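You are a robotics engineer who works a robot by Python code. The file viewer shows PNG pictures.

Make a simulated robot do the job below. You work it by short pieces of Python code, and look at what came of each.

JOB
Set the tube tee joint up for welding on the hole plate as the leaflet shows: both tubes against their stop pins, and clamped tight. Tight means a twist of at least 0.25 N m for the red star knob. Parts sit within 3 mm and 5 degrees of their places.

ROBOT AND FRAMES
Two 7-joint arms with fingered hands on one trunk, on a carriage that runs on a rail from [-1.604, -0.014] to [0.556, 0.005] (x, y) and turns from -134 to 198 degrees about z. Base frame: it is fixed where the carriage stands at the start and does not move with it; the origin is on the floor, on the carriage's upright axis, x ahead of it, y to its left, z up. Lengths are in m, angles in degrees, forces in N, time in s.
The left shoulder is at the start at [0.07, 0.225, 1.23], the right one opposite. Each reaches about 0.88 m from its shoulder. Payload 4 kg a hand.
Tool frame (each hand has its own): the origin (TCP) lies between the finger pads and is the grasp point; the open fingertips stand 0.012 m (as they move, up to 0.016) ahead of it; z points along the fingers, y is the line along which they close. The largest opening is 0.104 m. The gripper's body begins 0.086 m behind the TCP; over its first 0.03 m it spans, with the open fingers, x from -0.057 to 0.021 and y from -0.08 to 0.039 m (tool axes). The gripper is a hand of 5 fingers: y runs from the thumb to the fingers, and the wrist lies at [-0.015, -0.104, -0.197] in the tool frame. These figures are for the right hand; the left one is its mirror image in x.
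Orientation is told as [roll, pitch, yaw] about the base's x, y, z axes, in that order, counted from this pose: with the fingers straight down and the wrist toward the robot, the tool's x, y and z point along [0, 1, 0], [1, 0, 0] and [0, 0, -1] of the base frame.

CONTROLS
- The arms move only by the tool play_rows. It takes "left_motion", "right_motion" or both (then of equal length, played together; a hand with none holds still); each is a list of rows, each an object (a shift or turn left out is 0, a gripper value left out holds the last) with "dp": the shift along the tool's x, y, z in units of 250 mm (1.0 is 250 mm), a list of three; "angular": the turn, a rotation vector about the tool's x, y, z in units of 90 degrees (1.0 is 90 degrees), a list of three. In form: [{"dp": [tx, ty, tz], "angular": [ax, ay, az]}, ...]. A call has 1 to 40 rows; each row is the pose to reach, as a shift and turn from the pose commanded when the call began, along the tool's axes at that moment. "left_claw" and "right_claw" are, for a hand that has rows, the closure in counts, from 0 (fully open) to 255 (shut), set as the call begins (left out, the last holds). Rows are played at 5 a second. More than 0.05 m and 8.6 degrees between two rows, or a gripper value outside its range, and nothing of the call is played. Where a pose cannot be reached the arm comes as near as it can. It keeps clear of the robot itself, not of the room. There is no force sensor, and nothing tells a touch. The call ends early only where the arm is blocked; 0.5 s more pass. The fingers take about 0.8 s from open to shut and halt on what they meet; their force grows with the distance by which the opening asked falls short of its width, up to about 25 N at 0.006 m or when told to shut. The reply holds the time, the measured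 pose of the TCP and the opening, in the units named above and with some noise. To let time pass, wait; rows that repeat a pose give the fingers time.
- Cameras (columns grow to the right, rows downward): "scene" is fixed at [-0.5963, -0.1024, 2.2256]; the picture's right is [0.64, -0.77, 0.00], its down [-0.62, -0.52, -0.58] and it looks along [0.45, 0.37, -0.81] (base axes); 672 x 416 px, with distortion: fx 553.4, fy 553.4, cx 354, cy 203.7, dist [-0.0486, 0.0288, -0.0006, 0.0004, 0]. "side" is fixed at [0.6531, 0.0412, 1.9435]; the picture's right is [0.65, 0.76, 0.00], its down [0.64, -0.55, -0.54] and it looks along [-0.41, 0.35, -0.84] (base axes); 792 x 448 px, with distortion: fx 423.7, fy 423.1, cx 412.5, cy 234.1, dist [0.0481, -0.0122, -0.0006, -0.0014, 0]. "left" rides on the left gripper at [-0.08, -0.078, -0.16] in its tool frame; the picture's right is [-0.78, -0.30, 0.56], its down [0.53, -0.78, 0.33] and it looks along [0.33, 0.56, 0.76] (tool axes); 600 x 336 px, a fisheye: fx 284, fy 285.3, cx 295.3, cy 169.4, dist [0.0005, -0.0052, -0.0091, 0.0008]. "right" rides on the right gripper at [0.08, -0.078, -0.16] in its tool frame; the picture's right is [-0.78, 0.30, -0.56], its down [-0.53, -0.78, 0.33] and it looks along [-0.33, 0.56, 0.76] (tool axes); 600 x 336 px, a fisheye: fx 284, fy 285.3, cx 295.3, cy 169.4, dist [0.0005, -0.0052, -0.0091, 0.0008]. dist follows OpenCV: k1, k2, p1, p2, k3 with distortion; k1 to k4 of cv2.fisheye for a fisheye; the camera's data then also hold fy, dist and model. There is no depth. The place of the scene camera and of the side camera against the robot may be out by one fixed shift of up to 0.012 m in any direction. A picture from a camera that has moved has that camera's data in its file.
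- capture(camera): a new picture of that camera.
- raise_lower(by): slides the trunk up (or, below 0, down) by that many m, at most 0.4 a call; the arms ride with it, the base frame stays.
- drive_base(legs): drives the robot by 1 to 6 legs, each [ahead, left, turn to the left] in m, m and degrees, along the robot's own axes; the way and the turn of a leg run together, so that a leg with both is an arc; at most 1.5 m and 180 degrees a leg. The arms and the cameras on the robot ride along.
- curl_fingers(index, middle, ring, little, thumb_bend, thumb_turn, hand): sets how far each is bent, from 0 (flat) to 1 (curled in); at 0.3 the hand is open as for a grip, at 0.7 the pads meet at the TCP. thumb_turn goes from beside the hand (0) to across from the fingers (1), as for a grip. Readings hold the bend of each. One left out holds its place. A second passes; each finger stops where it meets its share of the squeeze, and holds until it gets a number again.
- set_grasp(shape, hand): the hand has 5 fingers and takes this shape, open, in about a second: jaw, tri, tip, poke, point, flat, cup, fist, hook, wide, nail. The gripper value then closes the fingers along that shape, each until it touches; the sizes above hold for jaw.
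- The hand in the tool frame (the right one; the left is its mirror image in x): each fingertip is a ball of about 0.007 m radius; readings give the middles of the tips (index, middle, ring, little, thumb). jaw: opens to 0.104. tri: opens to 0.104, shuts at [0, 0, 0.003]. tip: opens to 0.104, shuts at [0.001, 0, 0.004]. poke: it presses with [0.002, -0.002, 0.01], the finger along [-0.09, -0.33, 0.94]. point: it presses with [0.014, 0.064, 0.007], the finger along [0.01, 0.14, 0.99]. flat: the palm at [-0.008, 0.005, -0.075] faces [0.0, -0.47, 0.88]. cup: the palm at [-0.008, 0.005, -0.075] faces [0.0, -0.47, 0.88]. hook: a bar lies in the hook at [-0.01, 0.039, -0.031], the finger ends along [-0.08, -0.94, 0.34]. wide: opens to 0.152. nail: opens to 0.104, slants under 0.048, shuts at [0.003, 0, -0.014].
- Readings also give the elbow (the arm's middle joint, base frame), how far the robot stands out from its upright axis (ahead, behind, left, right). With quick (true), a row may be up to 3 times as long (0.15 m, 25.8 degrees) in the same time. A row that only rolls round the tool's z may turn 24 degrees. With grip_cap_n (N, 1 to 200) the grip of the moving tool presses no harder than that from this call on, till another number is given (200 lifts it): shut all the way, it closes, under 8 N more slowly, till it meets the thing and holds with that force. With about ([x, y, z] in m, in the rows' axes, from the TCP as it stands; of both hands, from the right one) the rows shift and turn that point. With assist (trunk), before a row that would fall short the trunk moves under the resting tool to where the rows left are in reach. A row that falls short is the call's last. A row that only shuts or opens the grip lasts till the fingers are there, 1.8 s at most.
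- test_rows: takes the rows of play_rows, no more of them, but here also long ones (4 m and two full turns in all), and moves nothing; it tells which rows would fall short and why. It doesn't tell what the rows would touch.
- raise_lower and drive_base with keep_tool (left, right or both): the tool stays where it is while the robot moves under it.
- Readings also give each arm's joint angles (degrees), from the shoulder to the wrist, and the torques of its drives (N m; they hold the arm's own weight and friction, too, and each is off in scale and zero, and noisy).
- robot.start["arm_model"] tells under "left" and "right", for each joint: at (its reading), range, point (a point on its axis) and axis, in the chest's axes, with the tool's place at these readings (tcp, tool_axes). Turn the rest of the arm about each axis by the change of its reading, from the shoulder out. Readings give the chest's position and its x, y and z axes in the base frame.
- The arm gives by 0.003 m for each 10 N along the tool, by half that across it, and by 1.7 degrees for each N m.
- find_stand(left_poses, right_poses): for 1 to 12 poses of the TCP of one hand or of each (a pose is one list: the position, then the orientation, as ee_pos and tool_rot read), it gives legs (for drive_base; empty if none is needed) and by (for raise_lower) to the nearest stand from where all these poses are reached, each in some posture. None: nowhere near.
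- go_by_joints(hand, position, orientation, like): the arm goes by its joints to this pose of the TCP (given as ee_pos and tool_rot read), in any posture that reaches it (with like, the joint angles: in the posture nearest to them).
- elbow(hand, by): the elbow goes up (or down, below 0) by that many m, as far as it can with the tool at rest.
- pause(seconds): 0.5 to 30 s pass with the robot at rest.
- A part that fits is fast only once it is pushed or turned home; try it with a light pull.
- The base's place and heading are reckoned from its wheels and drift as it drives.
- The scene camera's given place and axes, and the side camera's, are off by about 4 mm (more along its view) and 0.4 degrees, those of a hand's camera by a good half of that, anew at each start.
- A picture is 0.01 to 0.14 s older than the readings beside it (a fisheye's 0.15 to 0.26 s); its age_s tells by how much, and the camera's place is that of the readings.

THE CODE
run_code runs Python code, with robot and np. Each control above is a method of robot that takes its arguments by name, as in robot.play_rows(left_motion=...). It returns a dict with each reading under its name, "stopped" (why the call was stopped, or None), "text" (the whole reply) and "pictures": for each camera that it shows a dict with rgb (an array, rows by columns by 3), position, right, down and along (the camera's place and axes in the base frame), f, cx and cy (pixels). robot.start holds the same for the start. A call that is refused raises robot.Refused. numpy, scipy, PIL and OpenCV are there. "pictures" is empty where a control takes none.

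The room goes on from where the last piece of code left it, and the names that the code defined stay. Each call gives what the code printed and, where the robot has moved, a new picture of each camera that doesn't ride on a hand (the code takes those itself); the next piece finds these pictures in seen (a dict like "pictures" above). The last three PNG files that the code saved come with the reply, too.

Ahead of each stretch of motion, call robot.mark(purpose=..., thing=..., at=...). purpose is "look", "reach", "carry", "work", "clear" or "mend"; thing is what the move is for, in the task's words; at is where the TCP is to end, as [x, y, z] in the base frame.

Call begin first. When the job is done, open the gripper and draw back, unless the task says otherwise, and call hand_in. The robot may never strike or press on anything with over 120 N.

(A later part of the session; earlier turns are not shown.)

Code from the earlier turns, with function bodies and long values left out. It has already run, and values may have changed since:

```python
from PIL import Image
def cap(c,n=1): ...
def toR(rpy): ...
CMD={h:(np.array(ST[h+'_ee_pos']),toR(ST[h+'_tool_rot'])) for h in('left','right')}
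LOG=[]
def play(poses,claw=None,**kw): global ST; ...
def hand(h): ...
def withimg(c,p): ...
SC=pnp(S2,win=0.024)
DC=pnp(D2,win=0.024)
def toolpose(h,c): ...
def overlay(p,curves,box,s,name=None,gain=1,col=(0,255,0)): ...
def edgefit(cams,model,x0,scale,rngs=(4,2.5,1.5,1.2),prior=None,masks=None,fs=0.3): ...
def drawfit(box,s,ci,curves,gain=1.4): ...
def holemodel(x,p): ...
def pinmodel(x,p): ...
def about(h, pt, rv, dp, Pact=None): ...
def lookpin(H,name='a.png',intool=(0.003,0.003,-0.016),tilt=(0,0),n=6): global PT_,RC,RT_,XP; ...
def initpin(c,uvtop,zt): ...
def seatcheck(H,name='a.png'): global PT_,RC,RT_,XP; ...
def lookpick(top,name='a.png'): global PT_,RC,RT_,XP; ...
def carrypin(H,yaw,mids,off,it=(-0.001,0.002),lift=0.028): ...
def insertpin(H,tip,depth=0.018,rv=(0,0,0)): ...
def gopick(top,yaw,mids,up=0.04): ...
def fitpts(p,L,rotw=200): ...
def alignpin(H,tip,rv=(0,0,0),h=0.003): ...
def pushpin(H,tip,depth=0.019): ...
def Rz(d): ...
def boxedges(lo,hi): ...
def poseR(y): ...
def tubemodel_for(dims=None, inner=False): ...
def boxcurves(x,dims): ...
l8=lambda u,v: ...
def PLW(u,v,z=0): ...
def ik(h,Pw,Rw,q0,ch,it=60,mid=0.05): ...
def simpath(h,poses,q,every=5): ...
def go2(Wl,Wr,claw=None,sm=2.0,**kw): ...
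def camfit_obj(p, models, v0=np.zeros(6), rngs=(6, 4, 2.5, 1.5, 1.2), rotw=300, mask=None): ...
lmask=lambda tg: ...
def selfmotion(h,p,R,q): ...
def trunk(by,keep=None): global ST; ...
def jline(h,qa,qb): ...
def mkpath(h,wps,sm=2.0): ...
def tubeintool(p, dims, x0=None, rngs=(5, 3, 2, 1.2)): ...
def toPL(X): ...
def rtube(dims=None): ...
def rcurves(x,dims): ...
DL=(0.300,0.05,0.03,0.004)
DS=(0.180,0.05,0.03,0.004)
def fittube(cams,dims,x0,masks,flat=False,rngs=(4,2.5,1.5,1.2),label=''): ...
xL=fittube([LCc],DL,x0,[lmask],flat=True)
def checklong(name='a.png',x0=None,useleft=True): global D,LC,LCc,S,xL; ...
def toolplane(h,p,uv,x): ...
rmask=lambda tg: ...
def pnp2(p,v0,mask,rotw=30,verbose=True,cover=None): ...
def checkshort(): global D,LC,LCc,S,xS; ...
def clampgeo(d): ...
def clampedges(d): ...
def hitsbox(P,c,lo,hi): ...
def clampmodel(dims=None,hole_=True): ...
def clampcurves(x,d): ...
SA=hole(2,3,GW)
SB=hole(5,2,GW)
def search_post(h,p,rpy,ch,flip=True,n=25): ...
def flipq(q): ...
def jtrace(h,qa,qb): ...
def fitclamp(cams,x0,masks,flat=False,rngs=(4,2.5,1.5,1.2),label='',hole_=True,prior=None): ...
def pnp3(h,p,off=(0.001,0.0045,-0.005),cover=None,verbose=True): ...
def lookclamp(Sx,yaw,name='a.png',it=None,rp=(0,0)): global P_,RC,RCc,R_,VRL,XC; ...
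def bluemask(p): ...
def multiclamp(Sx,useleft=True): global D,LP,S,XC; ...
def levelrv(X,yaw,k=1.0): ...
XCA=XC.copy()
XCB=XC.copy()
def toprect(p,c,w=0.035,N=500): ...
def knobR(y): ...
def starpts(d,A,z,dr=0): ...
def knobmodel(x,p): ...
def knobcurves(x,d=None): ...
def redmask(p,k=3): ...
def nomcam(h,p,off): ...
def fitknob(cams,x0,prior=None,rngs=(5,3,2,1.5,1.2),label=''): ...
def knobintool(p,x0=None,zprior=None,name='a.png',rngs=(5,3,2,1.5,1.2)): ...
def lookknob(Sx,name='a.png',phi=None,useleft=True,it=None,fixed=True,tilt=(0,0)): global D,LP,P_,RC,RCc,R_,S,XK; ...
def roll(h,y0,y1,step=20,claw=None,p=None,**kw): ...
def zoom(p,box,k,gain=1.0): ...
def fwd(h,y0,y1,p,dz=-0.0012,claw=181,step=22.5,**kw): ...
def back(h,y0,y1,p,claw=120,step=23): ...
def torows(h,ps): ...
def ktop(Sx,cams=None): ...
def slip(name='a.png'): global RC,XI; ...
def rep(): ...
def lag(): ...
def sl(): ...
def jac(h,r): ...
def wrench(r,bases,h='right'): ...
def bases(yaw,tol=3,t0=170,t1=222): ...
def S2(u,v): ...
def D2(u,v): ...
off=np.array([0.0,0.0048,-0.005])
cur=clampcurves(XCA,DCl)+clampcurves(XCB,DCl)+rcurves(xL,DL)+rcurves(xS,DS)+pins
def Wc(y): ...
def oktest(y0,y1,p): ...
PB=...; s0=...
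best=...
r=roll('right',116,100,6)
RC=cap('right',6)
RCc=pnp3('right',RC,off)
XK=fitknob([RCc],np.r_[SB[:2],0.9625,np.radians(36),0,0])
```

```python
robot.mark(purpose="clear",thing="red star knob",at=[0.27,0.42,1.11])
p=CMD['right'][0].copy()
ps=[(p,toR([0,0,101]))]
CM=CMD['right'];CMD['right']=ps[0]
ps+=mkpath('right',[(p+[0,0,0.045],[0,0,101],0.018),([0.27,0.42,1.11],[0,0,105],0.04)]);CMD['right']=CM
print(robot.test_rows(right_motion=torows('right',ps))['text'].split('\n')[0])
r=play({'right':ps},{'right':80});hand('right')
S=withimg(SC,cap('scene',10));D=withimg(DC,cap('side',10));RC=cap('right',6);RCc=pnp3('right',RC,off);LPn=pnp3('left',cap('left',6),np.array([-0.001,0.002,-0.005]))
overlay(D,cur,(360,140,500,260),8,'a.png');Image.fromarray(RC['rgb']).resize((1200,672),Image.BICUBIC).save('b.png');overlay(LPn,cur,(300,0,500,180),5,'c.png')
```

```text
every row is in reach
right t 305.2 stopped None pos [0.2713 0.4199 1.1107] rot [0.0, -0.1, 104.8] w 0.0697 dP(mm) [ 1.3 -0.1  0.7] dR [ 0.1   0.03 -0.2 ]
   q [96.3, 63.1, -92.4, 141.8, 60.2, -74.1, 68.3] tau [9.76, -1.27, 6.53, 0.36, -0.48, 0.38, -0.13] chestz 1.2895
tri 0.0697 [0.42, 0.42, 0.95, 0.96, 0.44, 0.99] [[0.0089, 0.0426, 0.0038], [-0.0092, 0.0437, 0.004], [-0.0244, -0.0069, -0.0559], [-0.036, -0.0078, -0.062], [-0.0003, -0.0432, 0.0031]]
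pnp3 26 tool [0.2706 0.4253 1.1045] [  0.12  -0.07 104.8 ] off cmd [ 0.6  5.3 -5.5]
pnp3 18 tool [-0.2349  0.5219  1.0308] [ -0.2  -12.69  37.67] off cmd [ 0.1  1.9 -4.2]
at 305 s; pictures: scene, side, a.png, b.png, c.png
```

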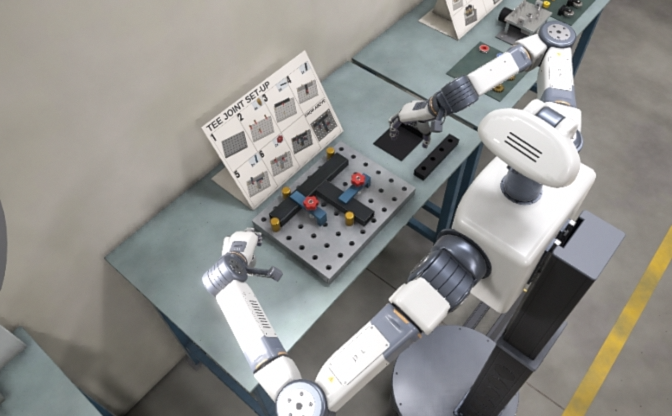

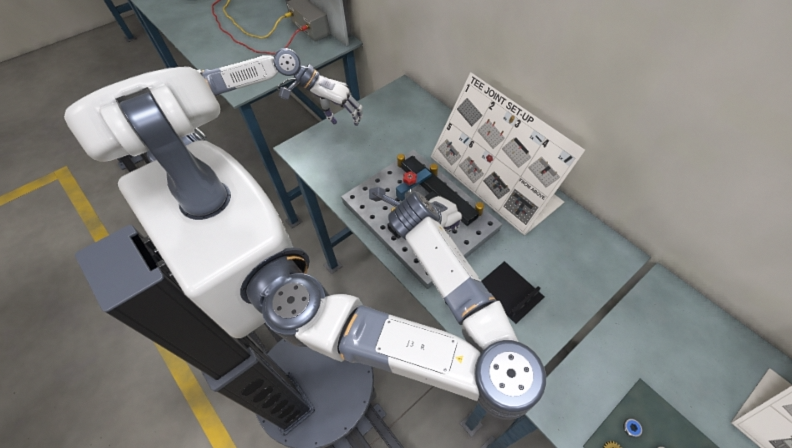

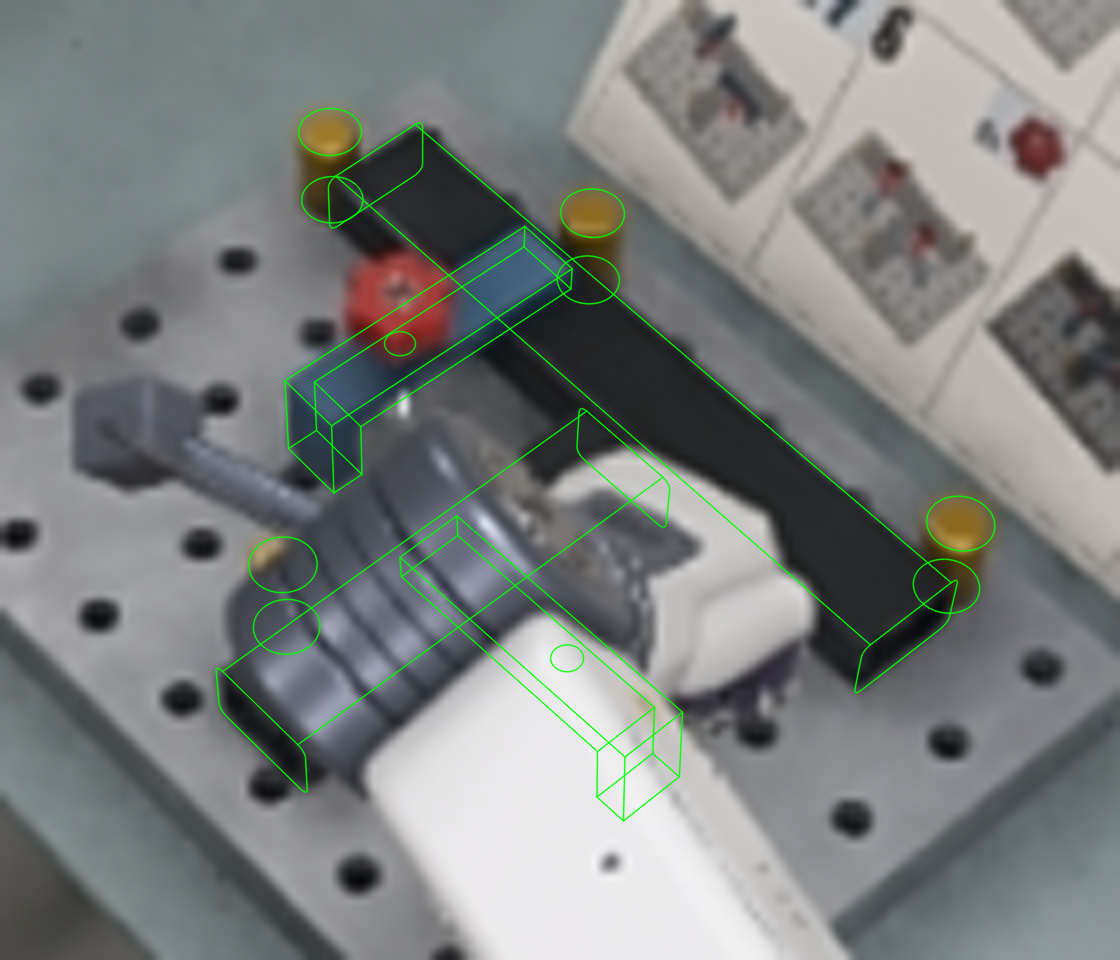

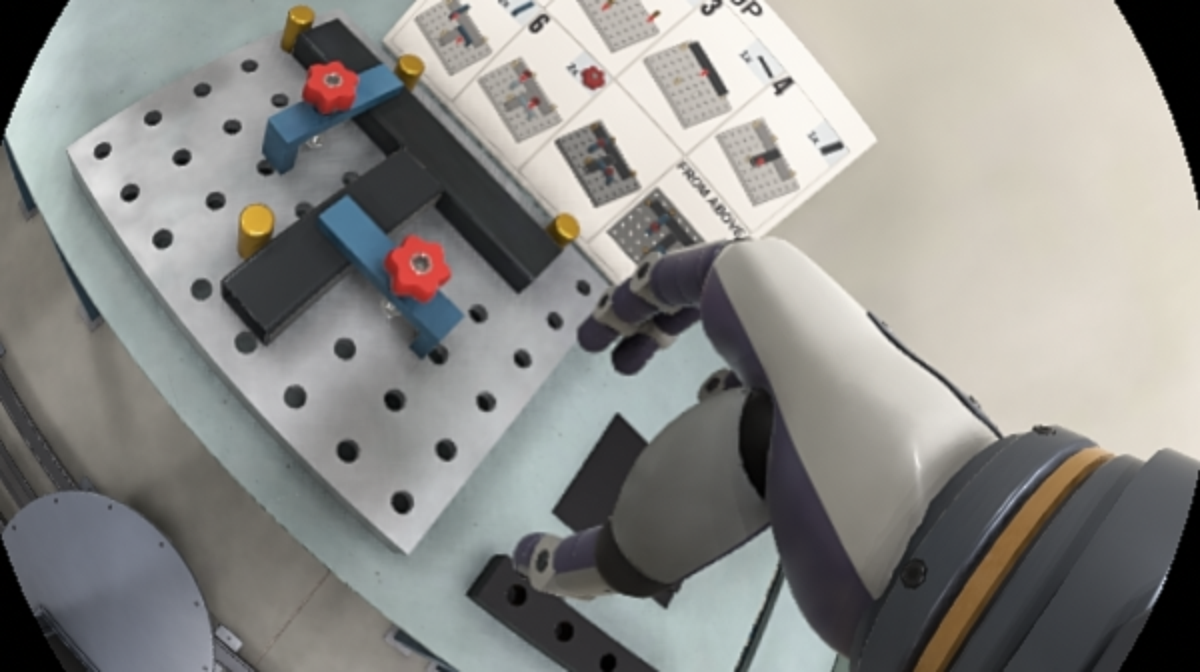

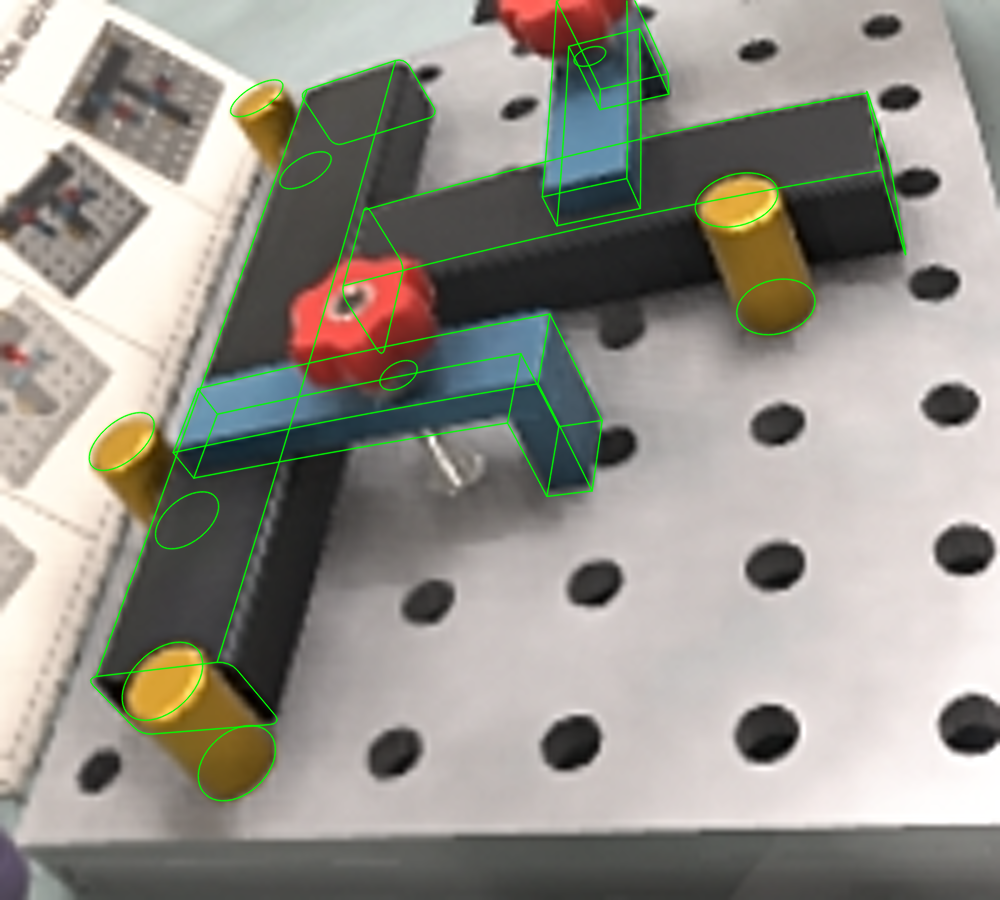

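```python
cams=[RCc,LPn,S];nm=[None]*3
for nme,d,x0 in (('long',DL,xL),('short',DS,xS)):
    x=fittube(cams,d,x0,nm,flat=True,rngs=(2,1.5,1.2),label=nme)
for nme,x0 in (('A',XCA),('B',XCB)):
    x0=x0.copy();x0[4:]=0
    x=fitclamp(cams,x0,[bluemask(c) for c in cams],flat=False,rngs=(2.5,1.5,1.2),label=nme)
for Sx,ph in ((SA,13),(SB,34)):
    XK=np.r_[Sx[:2],0.962,np.radians(ph),0,0];x=ktop(Sx,[RCc])
overlay(RCc,cur,(80,0,320,200),5,'a.png')
s0=robot.start['pictures']['scene']['rgb']
Image.fromarray(np.vstack([s0,S['rgb']])).save('b.png')
```

```text
long plate mm [162.3 212.8  30. ] yaw -0.05 roll,pitch [-0.  0.] 0.19 [94, 83, 42]
short plate mm [186.8  97.8  30. ] yaw 90.74 roll,pitch [ 0. -0.] 0.21 [99, 89, 53]
A [0.0164 0.5661 0.9339] yaw,roll,pitch [89.2  0.6 -0.1] 0.16 [73, 75, 17]
B [0.1654 0.519  0.9317] yaw,roll,pitch [182.4   0.4  -1.2] 0.18 [86, 35, 12]
  on axis: top over plate 69.76 phi mod60 13.2 0.19 [88]
  on axis: top over plate 70.17 phi mod60 33.1 0.32 [88]
at 305 s; pictures: a.png, b.png
```

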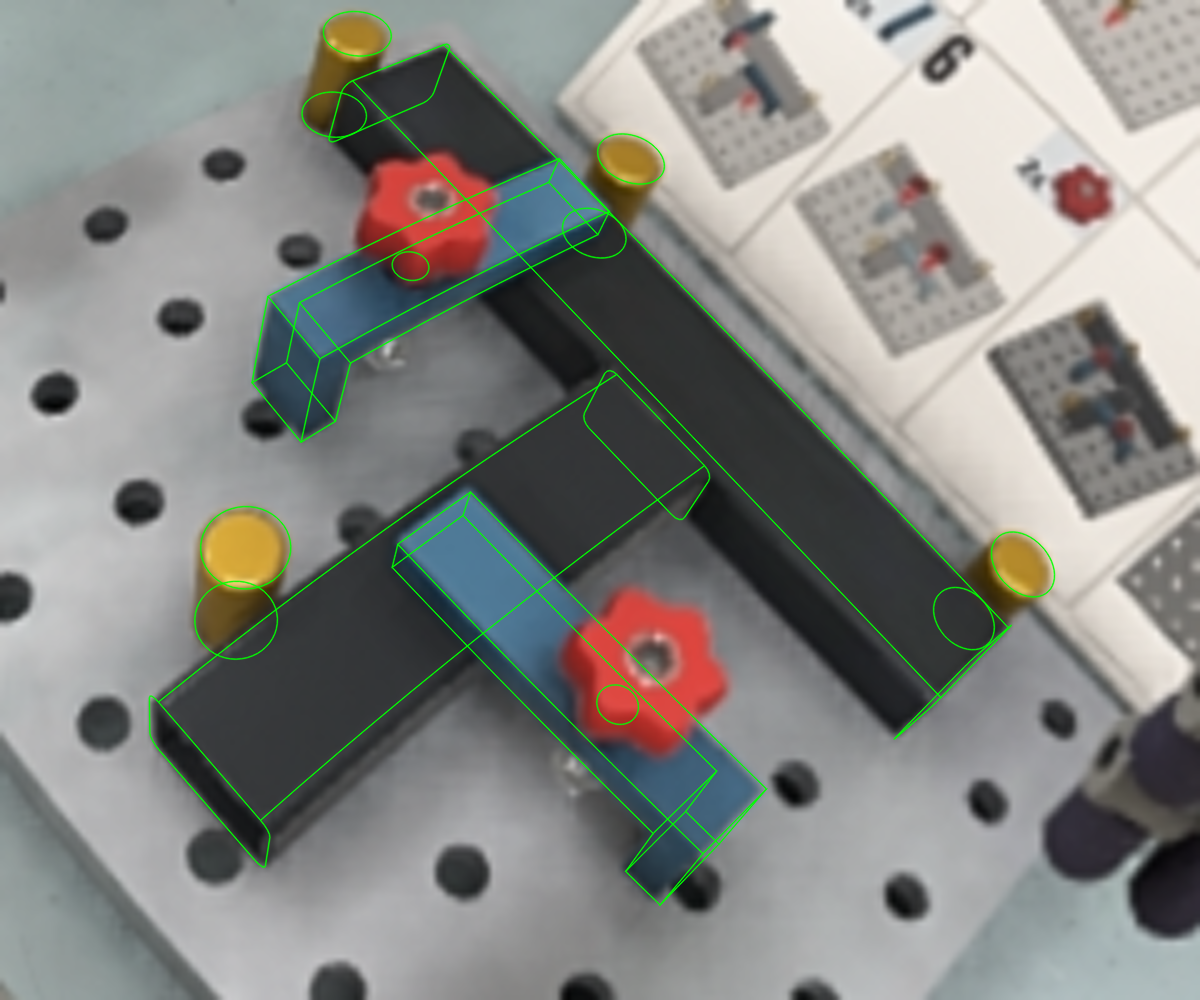

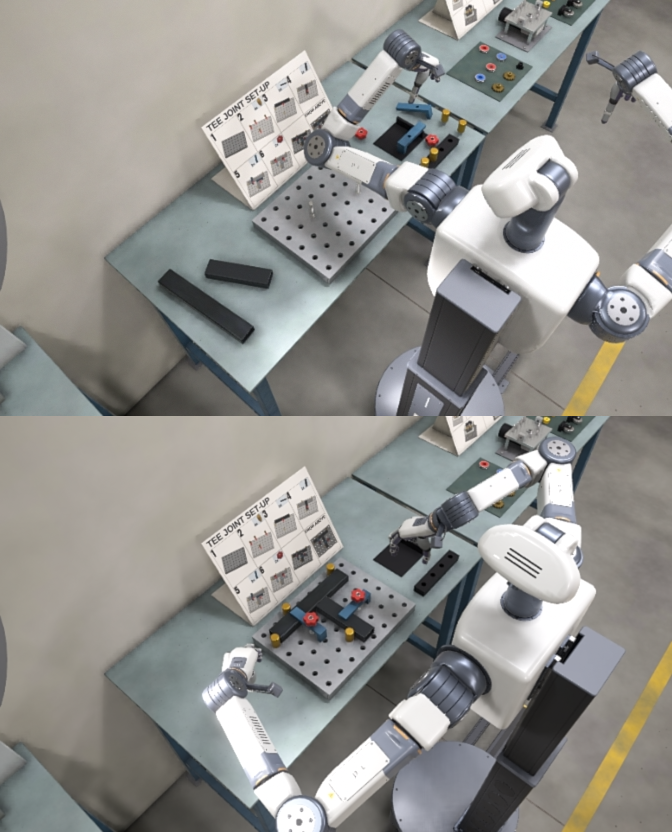

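Request:
hand_in()

```text
Handed in.
```

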